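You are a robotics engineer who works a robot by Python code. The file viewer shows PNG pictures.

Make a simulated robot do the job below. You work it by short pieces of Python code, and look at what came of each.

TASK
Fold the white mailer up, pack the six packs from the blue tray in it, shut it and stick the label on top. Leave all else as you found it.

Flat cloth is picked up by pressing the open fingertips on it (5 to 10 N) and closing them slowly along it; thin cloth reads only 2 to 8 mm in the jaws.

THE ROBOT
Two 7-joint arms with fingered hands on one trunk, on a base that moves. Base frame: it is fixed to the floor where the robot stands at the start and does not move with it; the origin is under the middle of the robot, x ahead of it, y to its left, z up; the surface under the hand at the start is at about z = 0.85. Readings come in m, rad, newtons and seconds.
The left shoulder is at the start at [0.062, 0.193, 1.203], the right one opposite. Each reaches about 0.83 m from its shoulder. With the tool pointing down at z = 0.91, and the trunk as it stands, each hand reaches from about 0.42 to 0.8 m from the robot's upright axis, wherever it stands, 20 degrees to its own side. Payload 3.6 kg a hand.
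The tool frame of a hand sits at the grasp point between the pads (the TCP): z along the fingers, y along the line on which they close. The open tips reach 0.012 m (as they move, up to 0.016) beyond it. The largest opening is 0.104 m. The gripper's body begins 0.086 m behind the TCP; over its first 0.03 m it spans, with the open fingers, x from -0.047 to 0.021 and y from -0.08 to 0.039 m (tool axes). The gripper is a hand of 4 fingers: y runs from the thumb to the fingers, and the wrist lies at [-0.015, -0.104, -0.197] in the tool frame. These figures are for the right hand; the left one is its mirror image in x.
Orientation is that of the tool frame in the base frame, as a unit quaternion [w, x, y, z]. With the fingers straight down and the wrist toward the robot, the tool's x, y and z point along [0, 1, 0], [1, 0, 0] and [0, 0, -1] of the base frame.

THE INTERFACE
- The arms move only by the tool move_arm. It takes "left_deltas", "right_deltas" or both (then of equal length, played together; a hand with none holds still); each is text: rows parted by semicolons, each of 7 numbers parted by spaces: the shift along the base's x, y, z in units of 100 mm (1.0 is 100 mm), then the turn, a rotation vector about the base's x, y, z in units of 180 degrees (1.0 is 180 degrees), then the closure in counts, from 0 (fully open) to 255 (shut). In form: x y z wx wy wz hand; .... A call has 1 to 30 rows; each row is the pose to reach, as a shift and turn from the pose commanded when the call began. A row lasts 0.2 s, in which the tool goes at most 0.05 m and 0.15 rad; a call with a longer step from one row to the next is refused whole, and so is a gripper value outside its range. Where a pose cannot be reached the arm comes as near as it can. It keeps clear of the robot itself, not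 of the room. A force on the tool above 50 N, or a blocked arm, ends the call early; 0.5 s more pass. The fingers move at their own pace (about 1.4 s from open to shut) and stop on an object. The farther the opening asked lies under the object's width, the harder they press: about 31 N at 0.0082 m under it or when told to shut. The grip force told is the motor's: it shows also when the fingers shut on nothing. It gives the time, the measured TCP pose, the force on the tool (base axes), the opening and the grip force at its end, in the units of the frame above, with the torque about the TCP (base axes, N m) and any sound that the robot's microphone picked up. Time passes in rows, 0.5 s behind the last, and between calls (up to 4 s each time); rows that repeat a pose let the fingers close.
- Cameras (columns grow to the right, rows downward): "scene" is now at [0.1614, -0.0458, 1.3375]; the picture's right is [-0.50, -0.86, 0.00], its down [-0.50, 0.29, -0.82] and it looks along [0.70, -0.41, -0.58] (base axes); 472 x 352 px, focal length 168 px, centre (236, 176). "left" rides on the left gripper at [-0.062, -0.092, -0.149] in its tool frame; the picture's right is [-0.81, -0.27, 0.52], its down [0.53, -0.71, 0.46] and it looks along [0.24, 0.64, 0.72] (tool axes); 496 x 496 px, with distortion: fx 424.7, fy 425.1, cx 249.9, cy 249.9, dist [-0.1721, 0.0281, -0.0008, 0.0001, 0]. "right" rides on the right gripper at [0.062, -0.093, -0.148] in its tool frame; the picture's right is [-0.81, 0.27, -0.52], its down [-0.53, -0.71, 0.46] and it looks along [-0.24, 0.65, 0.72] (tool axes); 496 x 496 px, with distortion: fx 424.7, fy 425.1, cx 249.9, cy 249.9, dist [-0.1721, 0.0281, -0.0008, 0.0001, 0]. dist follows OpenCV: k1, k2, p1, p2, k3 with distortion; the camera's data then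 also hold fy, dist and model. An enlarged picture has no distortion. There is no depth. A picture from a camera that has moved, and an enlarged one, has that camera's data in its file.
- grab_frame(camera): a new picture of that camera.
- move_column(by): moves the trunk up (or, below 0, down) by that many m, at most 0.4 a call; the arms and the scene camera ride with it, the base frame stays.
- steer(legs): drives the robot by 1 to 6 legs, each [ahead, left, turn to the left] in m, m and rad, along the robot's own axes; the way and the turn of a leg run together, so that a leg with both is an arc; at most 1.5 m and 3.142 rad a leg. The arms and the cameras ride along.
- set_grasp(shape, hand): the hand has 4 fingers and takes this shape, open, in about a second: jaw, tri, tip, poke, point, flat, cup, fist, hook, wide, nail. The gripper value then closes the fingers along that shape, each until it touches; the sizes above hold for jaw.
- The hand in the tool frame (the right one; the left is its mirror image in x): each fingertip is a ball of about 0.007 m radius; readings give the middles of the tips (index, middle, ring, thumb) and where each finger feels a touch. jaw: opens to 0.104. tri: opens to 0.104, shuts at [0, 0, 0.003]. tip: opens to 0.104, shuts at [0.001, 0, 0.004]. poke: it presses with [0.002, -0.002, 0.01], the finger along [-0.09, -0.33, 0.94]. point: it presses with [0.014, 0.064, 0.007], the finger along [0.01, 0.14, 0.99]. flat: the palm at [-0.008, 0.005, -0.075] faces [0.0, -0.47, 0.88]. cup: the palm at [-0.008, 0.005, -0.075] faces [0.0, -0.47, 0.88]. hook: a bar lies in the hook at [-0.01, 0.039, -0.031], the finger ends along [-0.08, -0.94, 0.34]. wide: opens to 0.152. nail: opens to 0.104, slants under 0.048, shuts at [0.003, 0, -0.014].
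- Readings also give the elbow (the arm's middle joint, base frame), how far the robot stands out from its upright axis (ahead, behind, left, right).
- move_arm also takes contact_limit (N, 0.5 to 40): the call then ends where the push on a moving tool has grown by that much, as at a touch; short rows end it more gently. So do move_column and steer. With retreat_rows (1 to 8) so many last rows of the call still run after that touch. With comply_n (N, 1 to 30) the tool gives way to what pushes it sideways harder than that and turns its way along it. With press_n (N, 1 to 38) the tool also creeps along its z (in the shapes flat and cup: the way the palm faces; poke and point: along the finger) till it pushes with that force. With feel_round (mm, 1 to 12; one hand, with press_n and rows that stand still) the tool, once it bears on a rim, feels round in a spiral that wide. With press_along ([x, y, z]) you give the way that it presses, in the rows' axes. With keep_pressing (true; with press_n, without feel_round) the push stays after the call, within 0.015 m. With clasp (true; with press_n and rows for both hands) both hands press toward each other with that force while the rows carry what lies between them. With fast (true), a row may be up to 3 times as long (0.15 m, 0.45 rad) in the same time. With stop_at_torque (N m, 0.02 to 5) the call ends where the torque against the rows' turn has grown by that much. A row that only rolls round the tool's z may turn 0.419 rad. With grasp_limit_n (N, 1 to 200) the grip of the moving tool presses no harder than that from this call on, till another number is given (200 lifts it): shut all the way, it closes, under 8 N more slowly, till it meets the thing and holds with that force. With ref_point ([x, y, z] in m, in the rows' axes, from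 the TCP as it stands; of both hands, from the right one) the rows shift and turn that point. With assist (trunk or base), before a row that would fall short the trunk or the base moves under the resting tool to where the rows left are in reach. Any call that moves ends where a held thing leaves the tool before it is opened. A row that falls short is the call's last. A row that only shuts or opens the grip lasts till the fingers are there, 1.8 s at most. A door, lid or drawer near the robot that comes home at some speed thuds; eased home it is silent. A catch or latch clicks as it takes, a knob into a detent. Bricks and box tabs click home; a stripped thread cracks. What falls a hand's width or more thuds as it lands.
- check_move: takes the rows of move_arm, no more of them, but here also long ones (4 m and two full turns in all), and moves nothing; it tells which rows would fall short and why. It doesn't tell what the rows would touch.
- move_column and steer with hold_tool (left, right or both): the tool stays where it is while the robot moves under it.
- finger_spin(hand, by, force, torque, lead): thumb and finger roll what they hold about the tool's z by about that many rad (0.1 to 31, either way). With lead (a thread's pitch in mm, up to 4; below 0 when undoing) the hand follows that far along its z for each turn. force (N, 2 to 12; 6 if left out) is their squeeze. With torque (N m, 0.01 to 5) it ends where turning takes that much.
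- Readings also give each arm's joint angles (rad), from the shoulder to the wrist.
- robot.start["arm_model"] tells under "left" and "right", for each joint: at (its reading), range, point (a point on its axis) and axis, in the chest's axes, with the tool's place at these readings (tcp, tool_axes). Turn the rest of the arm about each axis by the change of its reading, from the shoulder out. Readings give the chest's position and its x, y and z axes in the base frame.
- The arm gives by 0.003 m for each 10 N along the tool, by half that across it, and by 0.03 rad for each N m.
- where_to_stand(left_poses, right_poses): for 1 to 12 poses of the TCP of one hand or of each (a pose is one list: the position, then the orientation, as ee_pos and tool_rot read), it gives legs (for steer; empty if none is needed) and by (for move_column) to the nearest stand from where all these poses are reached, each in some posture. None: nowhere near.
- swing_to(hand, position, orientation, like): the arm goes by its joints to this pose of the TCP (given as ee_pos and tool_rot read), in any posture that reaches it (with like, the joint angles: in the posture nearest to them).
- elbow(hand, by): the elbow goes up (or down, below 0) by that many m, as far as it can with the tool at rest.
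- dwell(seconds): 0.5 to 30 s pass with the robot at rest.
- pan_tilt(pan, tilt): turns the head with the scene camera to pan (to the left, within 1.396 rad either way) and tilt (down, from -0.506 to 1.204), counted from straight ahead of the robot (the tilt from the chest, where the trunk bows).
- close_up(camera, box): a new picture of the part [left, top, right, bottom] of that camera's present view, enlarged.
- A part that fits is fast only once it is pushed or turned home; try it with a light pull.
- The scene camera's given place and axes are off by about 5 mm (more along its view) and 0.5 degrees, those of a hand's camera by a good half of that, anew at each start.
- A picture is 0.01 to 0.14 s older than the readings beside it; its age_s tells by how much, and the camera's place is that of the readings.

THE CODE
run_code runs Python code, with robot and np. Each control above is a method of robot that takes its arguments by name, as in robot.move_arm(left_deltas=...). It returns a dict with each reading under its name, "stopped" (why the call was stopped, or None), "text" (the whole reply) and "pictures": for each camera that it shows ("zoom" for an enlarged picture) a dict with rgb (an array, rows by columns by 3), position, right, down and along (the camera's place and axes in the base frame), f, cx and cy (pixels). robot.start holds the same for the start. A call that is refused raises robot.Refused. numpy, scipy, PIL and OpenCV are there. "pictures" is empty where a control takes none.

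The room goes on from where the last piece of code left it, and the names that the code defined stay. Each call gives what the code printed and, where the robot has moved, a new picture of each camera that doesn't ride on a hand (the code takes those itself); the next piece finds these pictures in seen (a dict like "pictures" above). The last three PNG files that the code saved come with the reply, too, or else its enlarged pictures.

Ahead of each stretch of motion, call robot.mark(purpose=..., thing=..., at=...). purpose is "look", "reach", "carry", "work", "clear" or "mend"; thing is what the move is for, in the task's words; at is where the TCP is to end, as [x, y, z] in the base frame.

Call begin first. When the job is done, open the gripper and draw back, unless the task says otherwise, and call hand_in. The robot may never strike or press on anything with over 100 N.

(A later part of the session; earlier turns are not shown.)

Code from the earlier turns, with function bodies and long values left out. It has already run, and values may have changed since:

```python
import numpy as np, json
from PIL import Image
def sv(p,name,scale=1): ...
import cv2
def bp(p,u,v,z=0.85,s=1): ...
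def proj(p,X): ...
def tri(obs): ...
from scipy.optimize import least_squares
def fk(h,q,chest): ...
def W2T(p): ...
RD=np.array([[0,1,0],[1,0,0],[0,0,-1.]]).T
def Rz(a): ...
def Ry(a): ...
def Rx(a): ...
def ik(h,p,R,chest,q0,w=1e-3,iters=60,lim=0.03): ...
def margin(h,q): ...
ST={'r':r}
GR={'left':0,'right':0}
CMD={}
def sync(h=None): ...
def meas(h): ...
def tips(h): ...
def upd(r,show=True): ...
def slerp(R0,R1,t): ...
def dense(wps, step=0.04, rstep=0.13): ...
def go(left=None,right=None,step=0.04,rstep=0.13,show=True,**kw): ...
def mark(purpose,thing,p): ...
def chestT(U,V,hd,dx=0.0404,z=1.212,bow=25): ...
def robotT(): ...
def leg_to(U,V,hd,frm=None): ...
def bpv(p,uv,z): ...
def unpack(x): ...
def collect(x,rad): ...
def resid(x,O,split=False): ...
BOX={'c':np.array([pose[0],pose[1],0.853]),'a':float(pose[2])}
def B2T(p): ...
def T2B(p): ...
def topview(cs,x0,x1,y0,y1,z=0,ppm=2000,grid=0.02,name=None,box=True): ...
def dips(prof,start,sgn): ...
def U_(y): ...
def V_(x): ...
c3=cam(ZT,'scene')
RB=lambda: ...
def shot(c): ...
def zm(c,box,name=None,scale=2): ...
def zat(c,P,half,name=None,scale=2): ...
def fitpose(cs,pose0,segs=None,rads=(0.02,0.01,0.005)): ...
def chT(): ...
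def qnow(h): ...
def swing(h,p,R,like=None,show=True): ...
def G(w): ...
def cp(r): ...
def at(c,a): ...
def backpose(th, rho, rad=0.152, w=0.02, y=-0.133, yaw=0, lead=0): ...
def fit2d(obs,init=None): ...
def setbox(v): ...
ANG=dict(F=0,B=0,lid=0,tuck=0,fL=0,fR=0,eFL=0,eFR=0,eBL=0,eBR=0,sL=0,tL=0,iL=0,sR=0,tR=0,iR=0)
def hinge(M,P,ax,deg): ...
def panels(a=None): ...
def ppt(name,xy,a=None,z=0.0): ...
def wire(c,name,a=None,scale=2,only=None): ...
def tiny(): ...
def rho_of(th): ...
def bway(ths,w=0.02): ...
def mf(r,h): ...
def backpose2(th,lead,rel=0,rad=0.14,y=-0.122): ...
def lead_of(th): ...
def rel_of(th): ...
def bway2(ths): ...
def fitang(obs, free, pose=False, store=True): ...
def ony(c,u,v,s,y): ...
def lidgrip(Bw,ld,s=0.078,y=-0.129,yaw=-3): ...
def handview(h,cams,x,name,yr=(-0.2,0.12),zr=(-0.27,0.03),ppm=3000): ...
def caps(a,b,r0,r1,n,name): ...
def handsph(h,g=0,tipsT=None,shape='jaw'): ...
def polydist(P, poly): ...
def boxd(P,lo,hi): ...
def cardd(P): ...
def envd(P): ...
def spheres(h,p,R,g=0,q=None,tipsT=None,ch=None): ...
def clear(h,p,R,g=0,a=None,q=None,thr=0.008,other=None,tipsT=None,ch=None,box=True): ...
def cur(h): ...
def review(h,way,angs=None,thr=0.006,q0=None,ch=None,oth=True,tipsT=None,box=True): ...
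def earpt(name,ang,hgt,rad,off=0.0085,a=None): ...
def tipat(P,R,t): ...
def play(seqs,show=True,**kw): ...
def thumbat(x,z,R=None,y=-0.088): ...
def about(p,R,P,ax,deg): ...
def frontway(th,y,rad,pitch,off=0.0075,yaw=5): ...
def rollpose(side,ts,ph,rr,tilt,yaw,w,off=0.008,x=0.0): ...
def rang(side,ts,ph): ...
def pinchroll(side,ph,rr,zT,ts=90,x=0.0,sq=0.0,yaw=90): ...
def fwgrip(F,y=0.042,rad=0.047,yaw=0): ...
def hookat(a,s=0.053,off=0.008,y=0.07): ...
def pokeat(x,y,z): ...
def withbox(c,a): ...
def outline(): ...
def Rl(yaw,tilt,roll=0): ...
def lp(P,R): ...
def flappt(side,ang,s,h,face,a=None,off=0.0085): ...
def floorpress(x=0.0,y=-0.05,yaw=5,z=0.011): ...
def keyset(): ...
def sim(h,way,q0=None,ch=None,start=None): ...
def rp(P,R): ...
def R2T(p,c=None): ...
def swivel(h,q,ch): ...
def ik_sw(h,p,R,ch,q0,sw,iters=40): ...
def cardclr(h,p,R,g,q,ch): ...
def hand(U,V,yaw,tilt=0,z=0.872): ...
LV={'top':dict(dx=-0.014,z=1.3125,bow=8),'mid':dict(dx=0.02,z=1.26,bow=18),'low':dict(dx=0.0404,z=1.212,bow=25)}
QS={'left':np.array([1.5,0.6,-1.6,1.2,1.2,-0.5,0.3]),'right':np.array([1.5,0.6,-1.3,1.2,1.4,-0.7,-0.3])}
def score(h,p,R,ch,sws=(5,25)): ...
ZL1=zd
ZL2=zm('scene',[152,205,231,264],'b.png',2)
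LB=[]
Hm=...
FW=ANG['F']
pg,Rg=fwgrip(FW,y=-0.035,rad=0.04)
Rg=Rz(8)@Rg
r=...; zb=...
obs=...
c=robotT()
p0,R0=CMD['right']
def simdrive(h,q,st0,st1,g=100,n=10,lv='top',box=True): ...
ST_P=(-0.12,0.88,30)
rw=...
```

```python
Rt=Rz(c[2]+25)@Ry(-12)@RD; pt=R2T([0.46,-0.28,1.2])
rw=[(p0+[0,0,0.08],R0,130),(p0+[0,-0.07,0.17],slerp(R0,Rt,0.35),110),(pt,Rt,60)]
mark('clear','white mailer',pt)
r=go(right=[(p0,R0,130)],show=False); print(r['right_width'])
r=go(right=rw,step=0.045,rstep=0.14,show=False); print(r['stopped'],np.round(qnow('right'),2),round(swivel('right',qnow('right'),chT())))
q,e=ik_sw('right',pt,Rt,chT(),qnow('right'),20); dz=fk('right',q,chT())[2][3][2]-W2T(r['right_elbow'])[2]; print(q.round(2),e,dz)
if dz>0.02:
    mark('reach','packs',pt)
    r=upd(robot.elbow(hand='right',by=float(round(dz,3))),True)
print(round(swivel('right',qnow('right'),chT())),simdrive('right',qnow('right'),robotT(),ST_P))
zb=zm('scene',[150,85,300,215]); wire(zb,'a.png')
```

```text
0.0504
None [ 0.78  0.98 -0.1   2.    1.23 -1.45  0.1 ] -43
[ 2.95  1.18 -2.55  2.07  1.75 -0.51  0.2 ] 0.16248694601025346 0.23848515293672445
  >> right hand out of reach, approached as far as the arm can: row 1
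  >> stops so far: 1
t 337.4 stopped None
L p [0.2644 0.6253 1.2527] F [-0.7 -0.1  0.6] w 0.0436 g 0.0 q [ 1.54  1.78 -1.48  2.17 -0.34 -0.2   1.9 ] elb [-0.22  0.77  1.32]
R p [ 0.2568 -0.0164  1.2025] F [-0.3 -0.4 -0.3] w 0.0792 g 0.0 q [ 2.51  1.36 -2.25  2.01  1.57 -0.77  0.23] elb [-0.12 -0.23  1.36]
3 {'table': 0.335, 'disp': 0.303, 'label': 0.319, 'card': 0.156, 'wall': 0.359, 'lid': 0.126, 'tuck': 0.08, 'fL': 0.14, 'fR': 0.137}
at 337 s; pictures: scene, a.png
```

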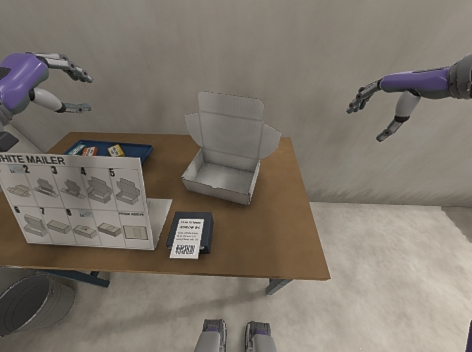

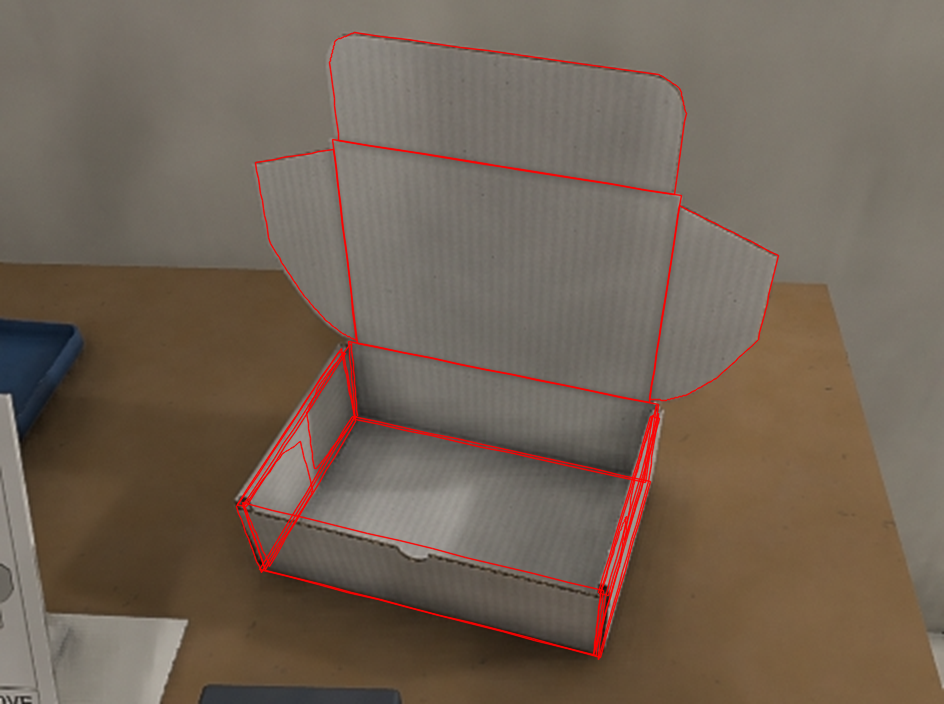

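```python
s0=shot('scene')
zf=zm('scene',[0,230,160,350],'a.png',2)
topview([s0],-0.4,0.6,0.3,1.9,z=0.0,ppm=600,grid=0.1,name='b.png',box=False);
```

```text
at 337 s; pictures: a.png, b.png
```

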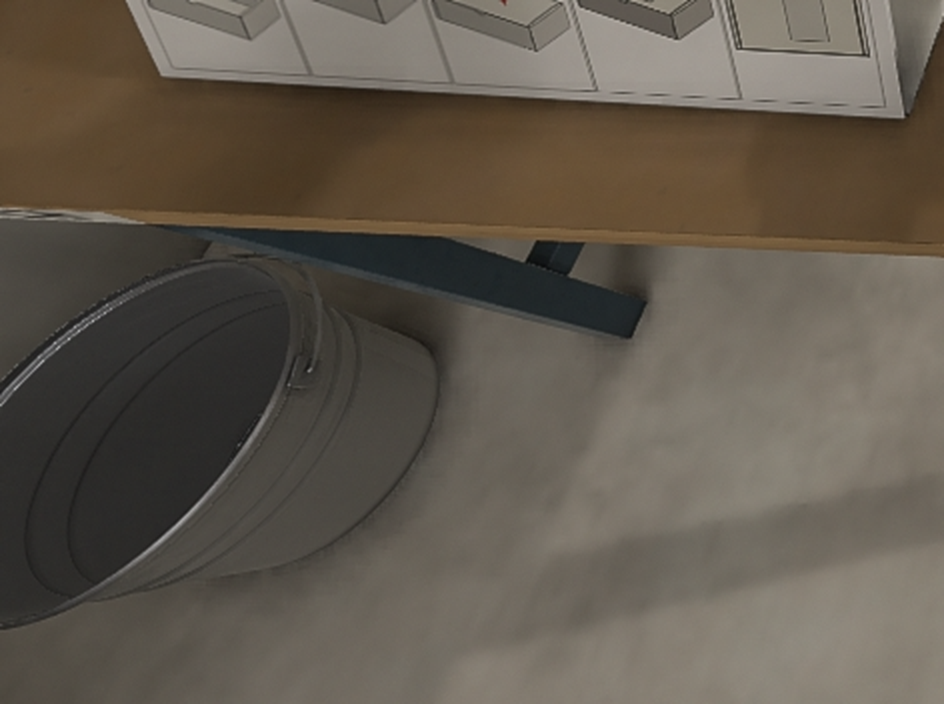

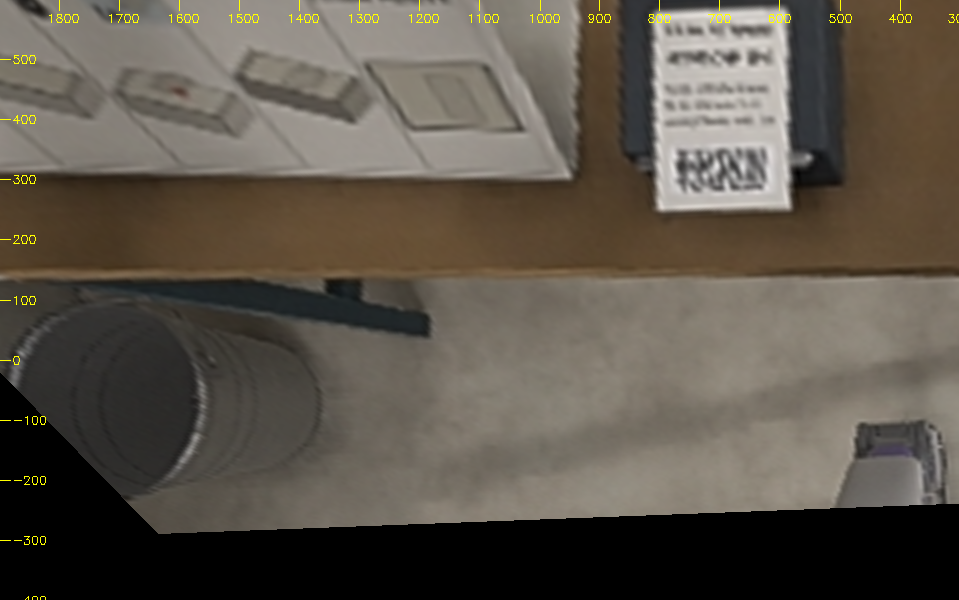

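```python
mark('reach','packs',np.array([0.42,0.87,1.2]))
leg=leg_to(-0.125,0.875,30); print(leg)
r=upd(robot.steer(legs=[leg]),False); print(r['stopped']); sync(); print(robotT())
r=upd(robot.pan_tilt(pan=-0.7,tilt=0.8),True)
s0=shot('scene'); wire(s0,'a.png',scale=2); cr=shot('right'); sv(cr,'b.png',1.6)
```

```text
[0.2274, 0.575, 0.5352]
None
[-0.1298  0.8802 29.5289]
  >> stops so far: 1
t 344.6 stopped None
L p [0.0915 1.4223 1.254 ] F [ 0.3 -0.5  0.1] w 0.0436 g 0.0 q [ 1.54  1.78 -1.48  2.17 -0.34 -0.2   1.9 ] elb [-0.4   1.3   1.32]
R p [0.4091 0.8618 1.2027] F [ 0.1  0.  -0.2] w 0.0792 g 0.0 q [ 2.51  1.37 -2.25  2.01  1.58 -0.77  0.23] elb [0.19 0.49 1.36]
at 345 s; pictures: scene, a.png, b.png
```

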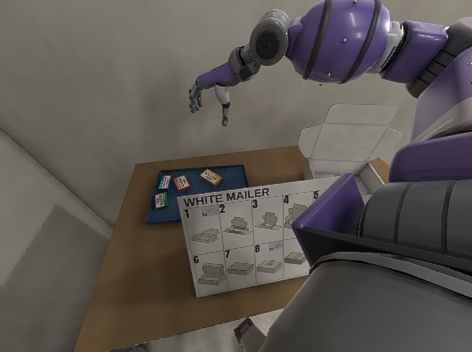

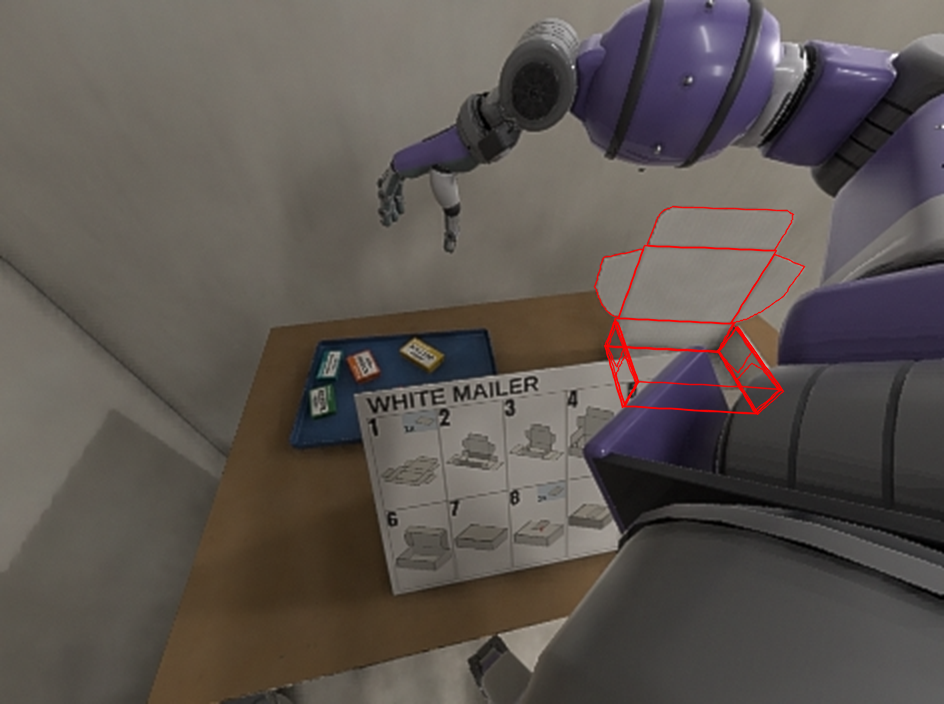

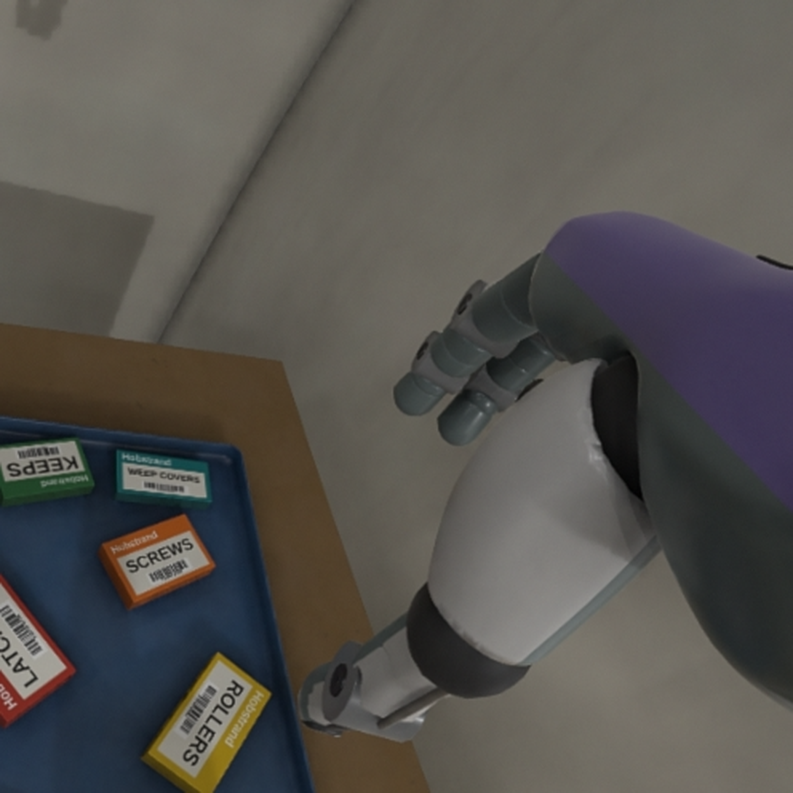

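```python
ZT1=zm('scene',[145,152,235,219],'a.png',2); ZT2=zm('right',[0,250,220,496],'b.png',2)
```

```text
at 345 s; pictures: a.png, b.png
```

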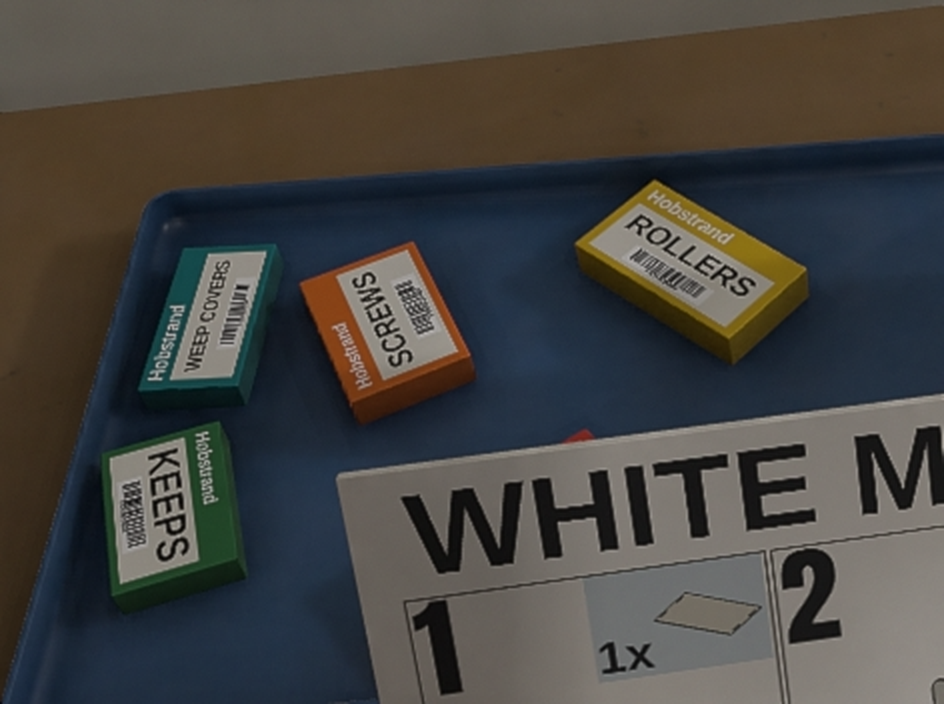

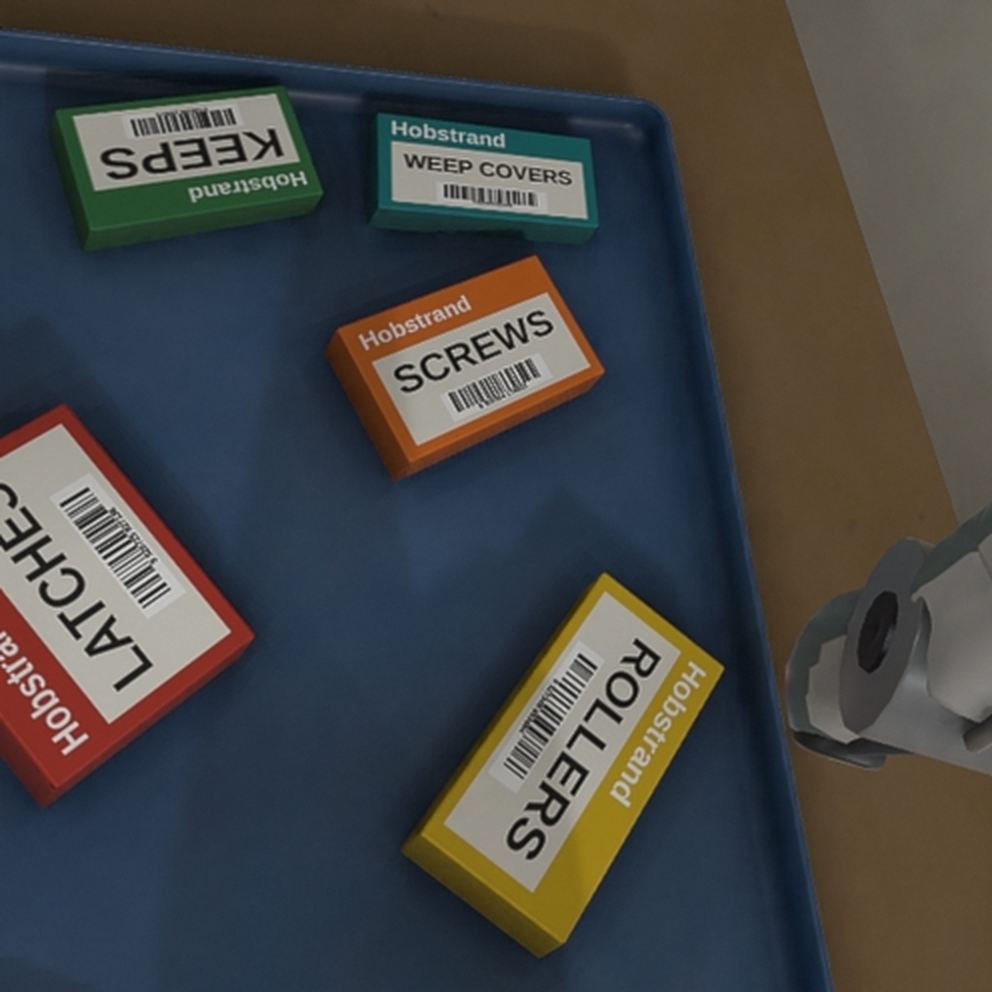

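```python
CS={'TL':(-1,1),'TR':(1,1),'BR':(1,-1),'BL':(-1,-1)}
OB={'yel':[(ZT1,{'TL':(654,181),'TR':(806,266),'BR':(731,339),'BL':(575,244),'br':(733,364),'bl':(579,270),'tr':(808,296)}),(ZT2,{'TL':(725,668),'BL':(605,573),'BR':(420,826),'TR':(565,939),'br':(402,850),'tr':(541,957)}),(c3,{'TL':(542,233),'BL':(431,241),'BR':(409,333),'TR':(527,322),'br':(422,368),'tr':(539,358),'tl':(552,266)})],
'ora':[(ZT1,{'TL':(353,397),'TR':(300,283),'BR':(414,242),'BL':(470,356),'tl':(362,424),'bl':(475,381)}),(ZT2,{'TL':(338,329),'TR':(537,256),'BR':(605,371),'BL':(410,460),'bl':(396,480),'tl':(326,349)}),(c3,{'TL':(182,261),'TR':(274,193),'BR':(360,198),'BL':(277,268),'bl':(287,300),'tl':(193,294),'br':(371,231)})],
'teal':[(ZT1,{'TL':(139,390),'TR':(182,247),'BR':(277,244),'BL':(238,385),'tl':(145,408),'bl':(244,405)}),(ZT2,{'TL':(377,113),'TR':(590,138),'BR':(599,228),'BL':(378,207),'bl':(370,227),'br':(586,243)})],
'grn':[(ZT1,{'TL':(220,422),'TR':(242,561),'BR':(114,594),'BL':(101,453),'tr':(247,580),'br':(124,612)}),(ZT2,{'TL':(322,193),'TR':(89,227),'BR':(55,109),'BL':(285,86),'tl':(316,211),'tr':(86,252)})],
'red':[(ZT2,{'TL':(54,781),'BL':(255,635),'BR':(65,404),'tl':(45,807)}),(c3,{'BL':(250,333),'TL':(203,395),'bl':(266,372),'tl':(221,431)})],
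'pur':[(c3,{'TL':(446,468),'TR':(205,511),'BR':(193,464),'BL':(433,419),'tl':(455,496),'tr':(218,542)})]}
X0={'yel':[0.49,0.865,-135,0.085,0.048,0.028],'ora':[0.48,0.99,17,0.07,0.047,0.026],'teal':[0.49,1.06,0,0.08,0.04,0.02],'grn':[0.4,1.06,-170,0.075,0.045,0.02],'red':[0.36,0.94,115,0.085,0.06,0.03],'pur':[0.345,0.80,142,0.088,0.036,0.025]}
def corner(v,k,z0):
    a,b=CS[k.upper()]; return np.array([v[0],v[1],z0+(v[5] if k.isupper() else 0)])+Rz(v[2])@np.array([a*v[3]/2,b*v[4]/2,0])
names=list(OB)
def res(x):
    z0=x[0]; offs={id(c3):x[1:4],id(ZT1):x[4:7],id(ZT2):np.zeros(3)}; out=[x[1:7]*300,[(z0-0.853)*1500]]
    for i,n in enumerate(names):
        v=x[7+6*i:13+6*i]
        for cm,d in OB[n]:
            for k,uv in d.items(): out.append(proj(cm,corner(v,k,z0)+offs[id(cm)])[0]*2-uv)
    return np.concatenate(out)
s=least_squares(res,np.r_[0.853,np.zeros(6),np.concatenate([X0[n] for n in names])],loss='soft_l1',f_scale=2,x_scale='jac')
print('z0',s.x[0].round(4),'off',s.x[1:7].round(4),'rms',np.sqrt((res(s.x)[7:]**2).mean()).round(2),np.abs(res(s.x)).max().round(1))
PK={n:s.x[7+6*i:13+6*i].copy() for i,n in enumerate(names)}; Z0=s.x[0]
for n in PK: print(n,PK[n].round(4))
for uv in ((5,28),(655,100),(670,130),(832,990)): print('rim',bp(ZT2,*uv,0.875,2).round(3))
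print('card corner',bp(ZT1,338,474,1.114,2).round(3))
topview([ZT2],0.28,0.6,0.72,1.16,z=0.878,ppm=2000,grid=0.02,name='a.png',box=False);
```

```text
z0 0.853 off [-0.0021  0.0017  0.0013 -0.0025 -0.0011  0.0001] rms 1.66 6.9
yel [   0.5028    0.8833 -137.7113    0.0895    0.0499    0.0169]
ora [ 0.492   1.0123 19.1143  0.0746  0.0488  0.0146]
teal [ 0.5098  1.0851 -6.702   0.08    0.0402  0.0118]
grn [   0.4116    1.0907 -169.1502    0.0701    0.0445    0.0121]
red [  0.3711   0.954  120.6836   0.0843   0.0542   0.017 ]
pur [  0.3605   0.8205 143.8482   0.0924   0.0414   0.0131]
rim [0.358 1.13  0.875]
rim [0.578 1.113 0.875]
rim [0.581 1.099 0.875]
rim [0.559 0.799 0.875]
card corner [0.212 0.956 1.114]
at 345 s; pictures: a.png
```

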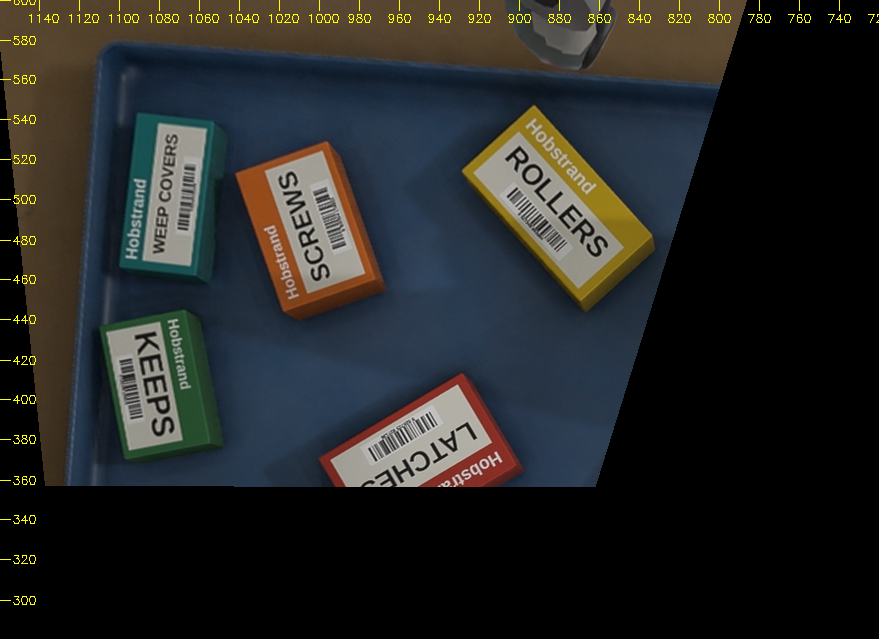

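```python
print(tri([(ZT1,152,199,2),(ZT2,660,106,2),(c3,277,114,2)]))
def grasp(U,V,yaw,roll=8,z=0.866,tilt=0,ox=0.004):
    R=Rz(yaw)@Rx(roll)@Ry(tilt)@RD
    return np.array([U,V,z])+Rz(yaw)@np.array([0,ox,0]),R
p,R=grasp(0,0,0,10); print('wrist',(R@[-0.015,-0.104,-0.197]).round(3),'tip z',[(R@t)[2].round(4) for t in ([0.006,0.04,0.004],[-0.011,0.04,0.004],[-0.028,0.04,0],[0,-0.04,0.003])])
GY={'yel':[42.3],'ora':[19.1],'teal':[-6.7],'grn':[10.8],'red':[120.7,30.7],'pur':[53.8,143.8]}
def ev(h,p,R,ch,sws=(-10,5,20,35)):
    t=[]
    for sw in sws:
        q,e=ik_sw(h,p,R,ch,QS[h],sw,30); t.append('  --   ' if e>2e-3 else '%3d/%.1f'%(cardclr(h,p,R,60,q,ch)[0]*1000,margin(h,q).min()))
    return ' '.join(t)
c=robotT()
for st,lv in ((tuple(c),'top'),((-0.105,0.93,30),'top'),(tuple(c),'mid')):
    ch=chestT(*st,**LV[lv]); print(np.round(st,3),lv)
    for n in GY:
        for yw in GY[n]: print('  ',n,yw,ev('right',*grasp(*PK[n][:2],yw,10),ch))
    for y in (-0.06,0,0.06):
        P=B2T([0.005,y,0]); print('   box',y,ev('right',*grasp(P[0],P[1],BOX['a'],10),ch),'|',ev('right',*grasp(P[0],P[1],BOX['a'],0),ch))
tiny()
```

```text
(array([0.578 , 1.1134, 0.8722]), [0.0016, 0.0037, 0.0024])
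wrist [-0.104 -0.049  0.191] tip z [np.float64(-0.0029), np.float64(-0.0058), np.float64(-0.0049), np.float64(-0.003)]
[-0.13   0.881 29.529] top
   yel 42.3  -4/1.0  27/1.0  57/0.8  83/0.4
   ora 19.1   2/0.9  33/0.9  62/0.6  83/0.3
   teal -6.7   0/0.3   6/0.3  11/0.3  16/0.3
   grn 10.8  -4/0.8  29/0.8  35/0.5  35/0.3
   red 120.7   9/0.7  31/0.7  51/0.4  68/0.1
   red 30.7 -26/0.8  17/0.8  26/0.6  31/0.2
   pur 53.8 -39/0.8  -7/0.8  18/0.8  36/0.3
   pur 143.8   2/0.4  29/0.5  55/0.6  76/0.4
   box -0.06 151/0.6 161/0.5   --      --    | 140/0.5 147/0.4   --      --   
   box 0 124/0.5 131/0.4   --      --    | 102/0.5 108/0.4   --      --   
   box 0.06  83/0.5  89/0.4   --      --    |  60/0.5  66/0.4   --      --   
[-0.105  0.93  30.   ] top
   yel 42.3  -8/1.2  29/1.2  67/0.8  94/0.4
   ora 19.1   8/1.1  43/1.0  73/0.6 100/0.3
   teal -6.7  18/0.8  42/0.8  63/0.6  83/0.3
   grn 10.8  10/1.0  44/0.8  46/0.5  47/0.2
   red 120.7  13/0.7  42/0.8  67/0.5  90/0.2
   red 30.7 -31/0.7  16/0.7  28/0.6  35/0.2
   pur 53.8 -43/0.7 -16/0.7  11/0.7  32/0.4
   pur 143.8   0/0.4  34/0.5  66/0.7  90/0.4
   box -0.06  63/0.2  63/0.2   --      --    | 113/0.6 119/0.1   --      --   
   box 0 100/0.5 108/0.4   --      --    |  84/0.5  92/0.3  96/0.0   --   
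   box 0.06  67/0.5  74/0.3  78/0.0   --    |  45/0.5  51/0.3  55/0.1  56/0.0
[-0.13   0.881 29.529] mid
   yel 42.3 -19/1.1  11/1.1  44/0.7  74/0.3
   ora 19.1 -17/1.1  17/0.9  50/0.6  75/0.3
   teal -6.7 -11/0.7  13/0.7  36/0.6  57/0.3
   grn 10.8 -18/0.8  18/0.8  49/0.5  48/0.3
   red 120.7 -14/0.7  15/0.7  44/0.5  68/0.2
   red 30.7 -29/0.6  11/0.6  34/0.5  38/0.1
   pur 53.8 -44/0.6 -21/0.6  19/0.6   --   
   pur 143.8 -19/0.4  11/0.5  42/0.6  70/0.3
   box -0.06 143/0.5 153/0.4 158/0.2 157/0.2 | 137/0.5 146/0.3 150/0.3 151/0.3
   box 0 122/0.5 129/0.3 132/0.3 132/0.3 | 101/0.5 107/0.3 110/0.3 110/0.3
   box 0.06  82/0.5  88/0.3  91/0.3  92/0.3 |  59/0.5  65/0.3  68/0.3  68/0.4
at 345 s; pictures: none.png
```

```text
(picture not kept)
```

```python
ROLL=8
def simclr(h,way,q0=None,ch=None,start=None,g0=None,boxp=('lid','tuck','fL','fR','F','B','sL','iL','sR','iR')):
    ch=ch or chT(); q=qnow(h) if q0 is None else q0; old=(CMD[h],GR[h])
    if start is not None: CMD[h]=start[:2]; GR[h]=start[2]
    s=dense({h:way},0.03,0.1)[h]; CMD[h],GR[h]=old; out={}; mm=9; ee=0; PN=panels()
    for p,R,g in s:
        q,e=ik(h,p,R,ch,q); mm=min(mm,margin(h,q).min()); ee=max(ee,e)
        C,rr,nm=spheres(h,p,R,g,q,None,ch); D=envd(C); D.pop('table'); Cb=T2B(C)
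        for k in boxp: M,poly=PN[k]; D[k]=polydist((Cb-M[:3,3])@M[:3,:3],poly)
        for k,d in D.items():
            d=d-rr; i=d.argmin()
            if d[i]<(0.08 if k in('card','disp','label','wall') else 0.015) and d[i]*1000<out.get(k,(1e3,))[0]: out[k]=(int(d[i]*1000),nm[i])
    return q,dict(m=round(float(mm),2),e=round(float(ee),4),sw=round(swivel(h,q,ch)),**out)
def pickpose(n,yaw,dz=0,roll=None):
    p,R=grasp(*PK[n][:2],yaw,ROLL if roll is None else roll,0.8665+dz); return p,R
def slotpose(y,zb=0.0,x=0.0,dz=0,roll=None):
    P=B2T([x,y,0]); return grasp(P[0],P[1],BOX['a'],ROLL if roll is None else roll,0.8665+zb+dz)
def Ryaw(yw,roll=None): return Rz(yw)@Rx(ROLL if roll is None else roll)@RD
def carryway(n,yaw,y,zb,x=0.0,g=255):
    p,R=pickpose(n,yaw); ps,Rs=slotpose(y,zb,x); a=BOX['a']; f=lambda t:Ryaw(yaw*(1-t)+a*t)
    return [(p+[0,0,0.05],R,g),(np.array([p[0]*0.7+0.125,p[1]-0.05,0.975]),f(0.1),g),(np.array([0.415,min(0.72,p[1]-0.14),1.01]),f(0.45),g),(np.array([0.385,0.54,1.01]),f(0.8),g),(np.array([ps[0]+0.008,ps[1]+0.03,0.985]),f(1),g),(np.array([ps[0],ps[1],0.945]),Rs,g),(ps+[0,0,0.004],Rs,g)]
def backway(n,yaw,y,zb,x=0.0,g=0,g0=0):
    p,R=pickpose(n,yaw); ps,Rs=slotpose(y,zb,x); a=BOX['a']; f=lambda t:Ryaw(yaw*(1-t)+a*t)
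    return [(np.array([ps[0],ps[1],0.955]),Rs,g0),(np.array([ps[0]+0.008,ps[1]+0.04,0.995]),f(1),g0),(np.array([0.385,0.54,1.01]),f(0.8),g),(np.array([0.415,min(0.72,p[1]-0.12),1.01]),f(0.45),g),(np.array([p[0]*0.8+0.085,p[1]-0.03,0.98]),f(0.08),g),(p+[0,0,0.075],R,g)]
PLAN=[('yel',42.3,-0.055,0),('red',120.7,0.003,0),('ora',19.1,0.061,0),('pur',143.8,-0.055,0.017),('grn',10.8,0.003,0.017),('teal',-6.7,0.061,0.0146)]
sync('right'); q=qnow('right'); last=None; ch=chT()
for i,(n,yw,y,zb) in enumerate(PLAN):
    if n=='grn': ch=chestT(-0.105,0.93,30,**LV['top']); q,_=ik('right',*last[:2],ch,q)
    p,R=pickpose(n,yw)
    w=([(p+[0,0,0.075],R,0)] if i==0 else backway(n,yw,*PLAN[i-1][2:]))+[(p,R,0)]
    q,o=simclr('right',w,q,ch,last); print(n,'pick',q.round(2),o)
    cw=carryway(n,yw,y,zb,g=G(PK[n][3])); q,o=simclr('right',cw,q,ch,w[-1]); print('    place',q.round(2),o); last=cw[-1]
tiny()
```

```text
yel pick [ 1.44  0.82 -2.02  1.09  2.03 -0.27 -0.18] {'m': 0.2, 'e': 0.0001, 'sw': 29, 'card': (78, 'upper')}
    place [ 2.55  2.28 -2.28  0.96  1.59 -0.73 -0.5 ] {'m': 0.03, 'e': 0.0001, 'sw': -14, 'card': (38, 'forearm')}
red pick [ 1.47  0.53 -2.12  0.87  2.67 -1.02 -1.71] {'m': 0.04, 'e': 0.0001, 'sw': 32, 'card': (60, 'camera')}
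    place [ 2.46  2.31 -2.36  1.23  1.41 -0.63 -0.15] {'m': 0.03, 'e': 0.0001, 'sw': -7, 'card': (57, 'forearm')}
ora pick [ 1.58  0.41 -2.34  1.06  0.94 -0.39  1.63] {'m': 0.03, 'e': 0.0001, 'sw': 41, 'card': (35, 'forearm')}
    place [ 2.36  2.24 -2.47  1.43  1.19 -0.52  0.27] {'m': 0.03, 'e': 0.0001, 'sw': 1, 'card': (36, 'forearm')}
pur pick [ 1.54  0.7  -2.31  0.97  2.64 -1.22 -2.15] {'m': 0.03, 'e': 0.0001, 'sw': 43, 'card': (60, 'camera')}
    place [ 2.46  2.26 -2.26  1.02  1.63 -0.72 -0.45] {'m': 0.04, 'e': 0.0001, 'sw': -9, 'card': (59, 'camera')}
grn pick [ 1.58  0.42 -2.24  1.46  0.61 -0.84  2.11] {'m': 0.12, 'e': 0.0, 'sw': 30, 'card': (39, 'forearm')}
    place [ 2.4   2.29 -2.26  1.09  1.63 -0.69 -0.41] {'m': 0.06, 'e': 0.0001, 'sw': -6, 'card': (33, 'forearm')}
teal pick [ 1.53  0.27 -2.26  0.96  0.98 -0.77  1.96] {'m': 0.06, 'e': 0.0, 'sw': 35, 'card': (36, 'forearm')}
    place [ 2.29  2.28 -2.34  1.33  1.45 -0.56 -0.05] {'m': 0.03, 'e': 0.0, 'sw': 1, 'card': (31, 'forearm')}
at 345 s; pictures: none.png
```

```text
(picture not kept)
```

```python
def status(h='right'):
    q=qnow(h); p,R=meas(h); print('q',q.round(2),'sw',round(swivel(h,q,chT())),'card',cardclr(h,p,R,GR[h],q,chT()))
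def packwire(c,name,scale=1.6,extra=None,which=None):
    im=np.array(Image.fromarray(c['rgb'].astype(np.uint8)).resize((int(c['rgb'].shape[1]*scale),int(c['rgb'].shape[0]*scale)),Image.LANCZOS))
    for n,v in PK.items():
        if which and n not in which: continue
        P=np.array([corner(v,k,v[6] if len(v)>6 else Z0) for k in('TL','TR','BR','BL')])
        if ((P-c['position'])@c['along']/np.linalg.norm(P-c['position'],axis=1)).min()<0.6: continue
        cv2.polylines(im,[(proj(c,P)*scale).round().astype(np.int32)],True,(255,255,255),1,cv2.LINE_AA)
    if extra is not None:
        for uv in proj(c,extra)*scale: cv2.circle(im,tuple(int(t) for t in uv),4,(255,0,255),1)
    Image.fromarray(im).save(name)
p,R=pickpose('yel',42.3)
mark('reach','packs',p)
r=go(right=[(p+[0,0,0.075],R,0)],step=0.045,rstep=0.14); status()
cr=shot('right'); packwire(cr,'a.png')
```

```text
>> right joints allow a turn about the tool's z of: [0.0, 0.0]
  >> stops so far: 1
t 346.4 stopped None
L p [0.0916 1.4223 1.2541] F [0.7 0.1 0.5] w 0.0436 g 0.0 q [ 1.54  1.78 -1.48  2.17 -0.33 -0.2   1.9 ] elb [-0.4   1.3   1.32]
R p [0.4985 0.8883 0.9406] F [ 0.5 -0.7 -0.1] w 0.098 g 0.0 q [ 1.63  0.93 -2.04  1.3   1.77 -0.38  0.1 ] elb [0.27 0.61 1.28]
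q [ 1.63  0.93 -2.04  1.3   1.77 -0.38  0.1 ] sw 24 card (0.11408684540050483, 'upper')
at 346 s; pictures: scene, a.png
```

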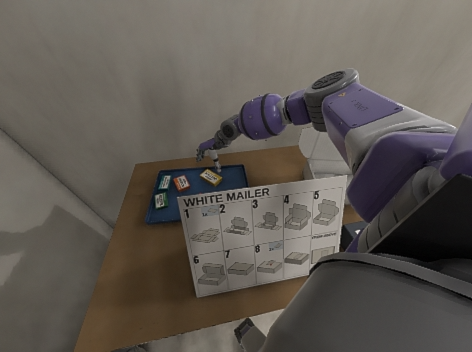

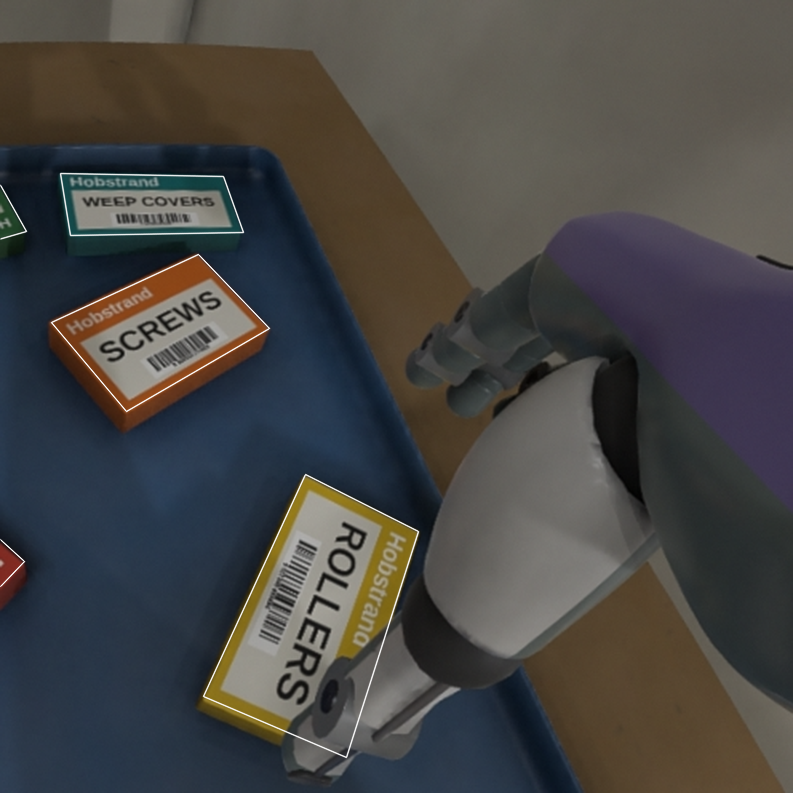

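```python
print(ST['r']['right_fingertips'])
T=tips('right'); v=PK['yel']; print('in pack frame',((T-[v[0],v[1],0])@Rz(42.3)).round(4))
im=topview([cr],0.43,0.61,0.82,1.0,z=0.872,ppm=4500,grid=0.01,box=False)
for t in T: cv2.circle(im,(int((1.0-t[1])*4500),int((0.61-t[0])*4500)),32,(255,0,255),1)
Image.fromarray(im).save('a.png')
topview([ZT2],0.43,0.61,0.82,1.0,z=0.872,ppm=4500,grid=0.01,box=False,name='b.png');
```

```text
[[0.0062, 0.0579, 0.0028], [-0.0111, 0.0596, 0.0042], [-0.0286, 0.0599, 0.0], [-0.0008, -0.0596, 0.0011]]
in pack frame [[ 0.0581  0.0133  0.9386]
 [ 0.0598 -0.0036  0.9347]
 [ 0.0602 -0.0215  0.9363]
 [-0.0594  0.0058  0.9395]]
at 346 s; pictures: a.png, b.png
```

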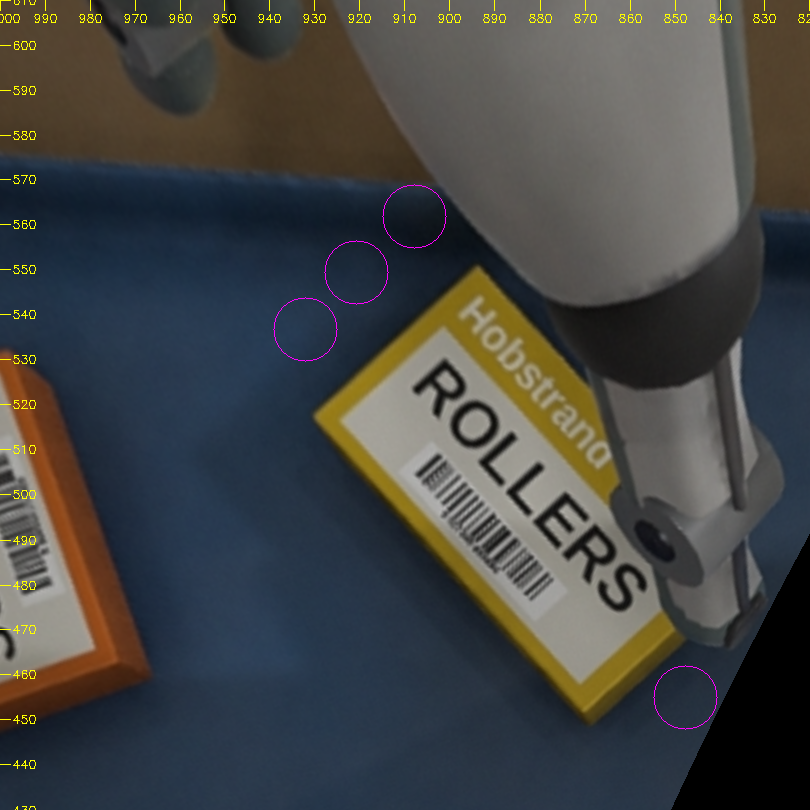

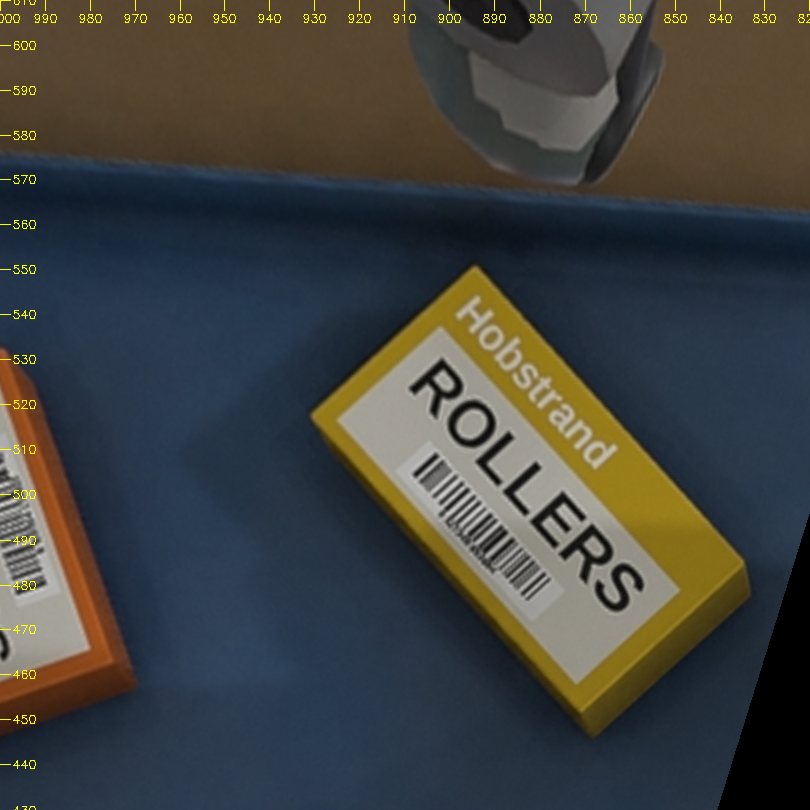

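```python
TILT=-2
def Ryaw(yw,roll=None): return Rz(yw)@Rx(ROLL if roll is None else roll)@Ry(TILT)@RD
def gpose(n,yaw,ox=0.004,oy=0.0,z=0.8652,roll=None): return np.array([PK[n][0],PK[n][1],z])+Rz(yaw)@np.array([oy,ox,0]),Ryaw(yaw,roll)
p,R=gpose('yel',45,0.0105,-0.002)
mark('reach','packs',p)
r=go(right=[(p+[0,0,0.03],R,0)],step=0.03,show=False)
r=go(right=[(p,R,0)],step=0.012,contact_limit=4,show=False); print(r['stopped'],r.get('right_touch')); print(((tips('right')-[*PK['yel'][:2],0.853])@Rz(42.3)).round(4))
if not r.get('bad'):
    r=go(right=[(p,R,255)],grasp_limit_n=12); status()
    print(((tips('right')-[*PK['yel'][:2],0.853])@Rz(42.3)).round(4))
cr=shot('right'); packwire(cr,'a.png')
```

```text
None [None, [-0.0158, 0.0616, 0.0113], [-0.0335, 0.0637, -0.0087], None]
[[ 0.0563  0.0199  0.0122]
 [ 0.0587  0.003   0.0084]
 [ 0.0596 -0.0149  0.0101]
 [-0.0609  0.0084  0.0092]]
  >> left_mean force: [-0.14, -0.35, -0.17]
  >> right_mean force: [-0.28, -0.13, 2.47]
  >> right_touch: [[0.007, 0.0462, -0.0038], [-0.0138, 0.05, 0.0088], [-0.0277, 0.0439, 0.0], [0.001, -0.045, -0.0007]]
  >> right joints allow a turn about the tool's z of: [0.0, 0.0]
  >> stops so far: 1
t 350.0 stopped None
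L p [0.0915 1.4223 1.2538] F [ 0.  -0.3  0.1] w 0.0436 g 0.0 q [ 1.54  1.78 -1.48  2.17 -0.33 -0.2   1.9 ] elb [-0.4   1.3   1.32]
R p [0.4954 0.8893 0.8656] F [1.2 0.7 2.6] w 0.0858 g 10.5 q [ 1.35  0.86 -1.86  1.12  1.91 -0.29 -0.19] elb [0.27 0.63 1.22]
q [ 1.35  0.86 -1.86  1.12  1.91 -0.29 -0.19] sw 22 card (0.06543609669874498, 'elbow')
[[ 0.0523  0.0181  0.0111]
 [ 0.0501  0.0005  0.0092]
 [ 0.0491 -0.015   0.0106]
 [-0.0521  0.0093  0.0092]]
at 350 s; pictures: scene, a.png
```

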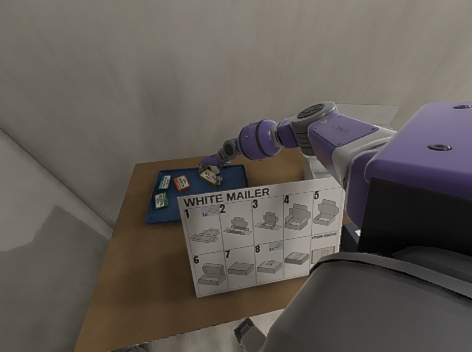

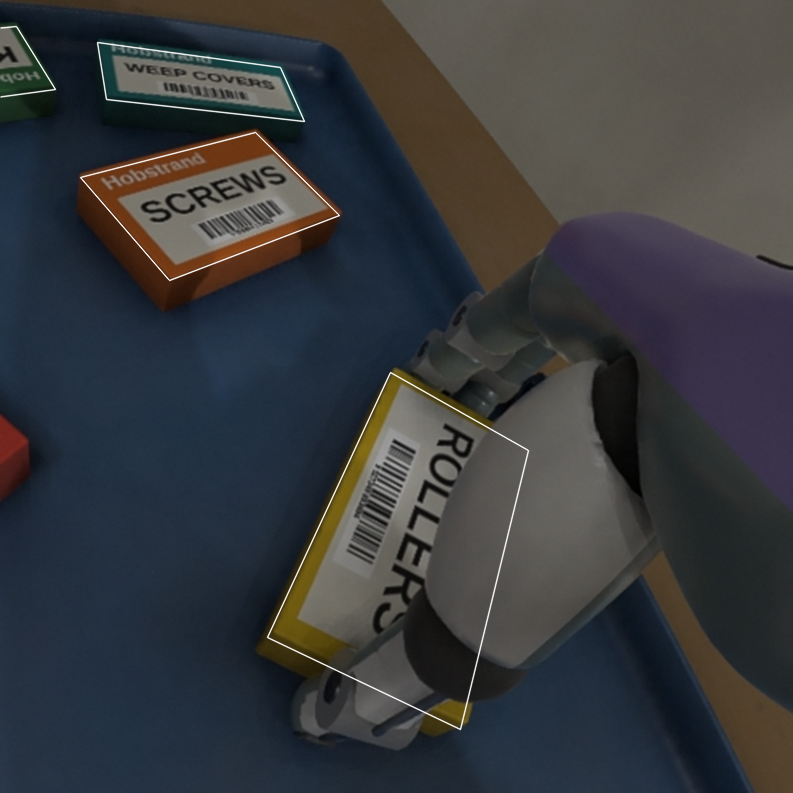

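```python
HELD={}
def hold(n,axis):
    p,R=meas('right'); HELD.update(n=n,off=R.T@(np.array([*PK[n][:2],Z0])-p),Rrel=Rz(-axis)@CMD['right'][1],axis=axis,g=255)
def placepose(x,y,zb,dyaw=0):
    R=Rz(BOX['a']+dyaw)@HELD['Rrel']; return B2T([x,y,zb])-R@HELD['off'],R
ZTR=1.03
def carry(x,y,zb,dyaw=0):
    p,R=CMD['right']; ps,Rs=placepose(x,y,zb,dyaw); a=BOX['a']+dyaw; f=lambda t:Rz(HELD['axis']*(1-t)+a*t)@HELD['Rrel']; g=255
    return [(p+[0,0,0.05],R,g),(np.array([p[0]*0.7+0.13,p[1]-0.04,0.99]),f(0.1),g),(np.array([0.425,min(0.72,p[1]-0.13),ZTR]),f(0.45),g),(np.array([0.385,0.54,ZTR]),f(0.8),g),(np.array([ps[0]+0.008,ps[1]+0.035,0.995]),f(1),g),(np.array([ps[0],ps[1],0.95]),Rs,g),(ps+[0,0,0.006],Rs,g)]
hold('yel',42.3); print(HELD['off'].round(4))
cw=carry(0.0,-0.058,0); print(simclr('right',cw))
print('pred at half',simclr('right',cw[:3]))
mark('carry','packs',cw[-1][0])
r=go(right=cw[:3],step=0.04,rstep=0.13); status()
print(simclr('right',cw[3:]))
```

```text
[-0.0112  0.0006  0.0112]
(array([ 2.4491,  2.2449, -2.358 ,  0.968 ,  1.828 , -0.6364, -0.6202]), {'m': 0.21, 'e': 0.0001, 'sw': -3, 'card': (64, 'forearm')})
pred at half (array([ 1.9425,  1.6444, -2.0841,  1.9834,  1.0695, -0.692 ,  0.7979]), {'m': 0.44, 'e': 0.0001, 'sw': 9})
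  >> right_touch: [[0.0072, 0.0452, -0.002], [-0.0119, 0.0448, 0.0031], [-0.0267, 0.0448, -0.0008], [-0.0003, -0.0446, 0.0017]]
  >> right joints allow a turn about the tool's z of: [2.618, -0.175]
  >> stops so far: 1
t 352.4 stopped None
L p [0.0943 1.4219 1.2544] F [-0.1 -0.  -0.5] w 0.0436 g 0.1 q [ 1.54  1.78 -1.48  2.17 -0.34 -0.2   1.9 ] elb [-0.4   1.3   1.32]
R p [0.4259 0.7189 1.0281] F [-0.6  0.3 -0.4] w 0.0834 g 12.2 q [ 1.91  1.64 -2.06  1.97  1.08 -0.68  0.79] elb [0.14 0.45 1.3 ]
q [ 1.91  1.64 -2.06  1.97  1.08 -0.68  0.79] sw 9 card (0.0859742602931341, 'forearm')
(array([ 2.4402,  2.239 , -2.3683,  0.965 ,  1.8489, -0.6284, -0.6275]), {'m': 0.2, 'e': 0.0001, 'sw': -2, 'card': (65, 'forearm')})
at 352 s; pictures: scene
```

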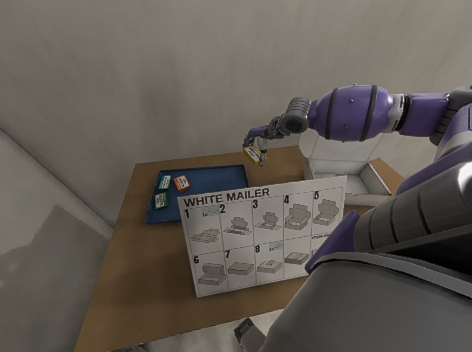

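```python
zb=zm('scene',[295,95,405,205]); wire(zb,'b.png')
r=go(right=cw[3:6],step=0.04,rstep=0.13); status()
cr=shot('right'); wire(cr,'a.png',scale=1.6)
```

```text
>> right_touch: [[0.0057, 0.0464, -0.0006], [-0.0118, 0.0453, 0.0027], [-0.0269, 0.0453, -0.0001], [-0.0005, -0.0437, 0.0012]]
  >> right joints allow a turn about the tool's z of: [0.175, -0.698]
  >> stops so far: 1
t 355.6 stopped None
L p [0.0921 1.4225 1.2527] F [0.4 0.6 0.5] w 0.0436 g 0.0 q [ 1.54  1.78 -1.48  2.17 -0.34 -0.2   1.9 ] elb [-0.4   1.3   1.32]
R p [0.3316 0.2973 0.9493] F [ 0.6 -0.8 -1. ] w 0.0833 g 11.9 q [ 2.13  2.22 -2.13  1.2   1.8  -0.66 -0.39] elb [-0.03  0.41  1.23]
q [ 2.13  2.22 -2.13  1.2   1.8  -0.66 -0.39] sw 3 card (0.15400742467229622, 'camera')
at 356 s; pictures: scene, b.png, a.png
```

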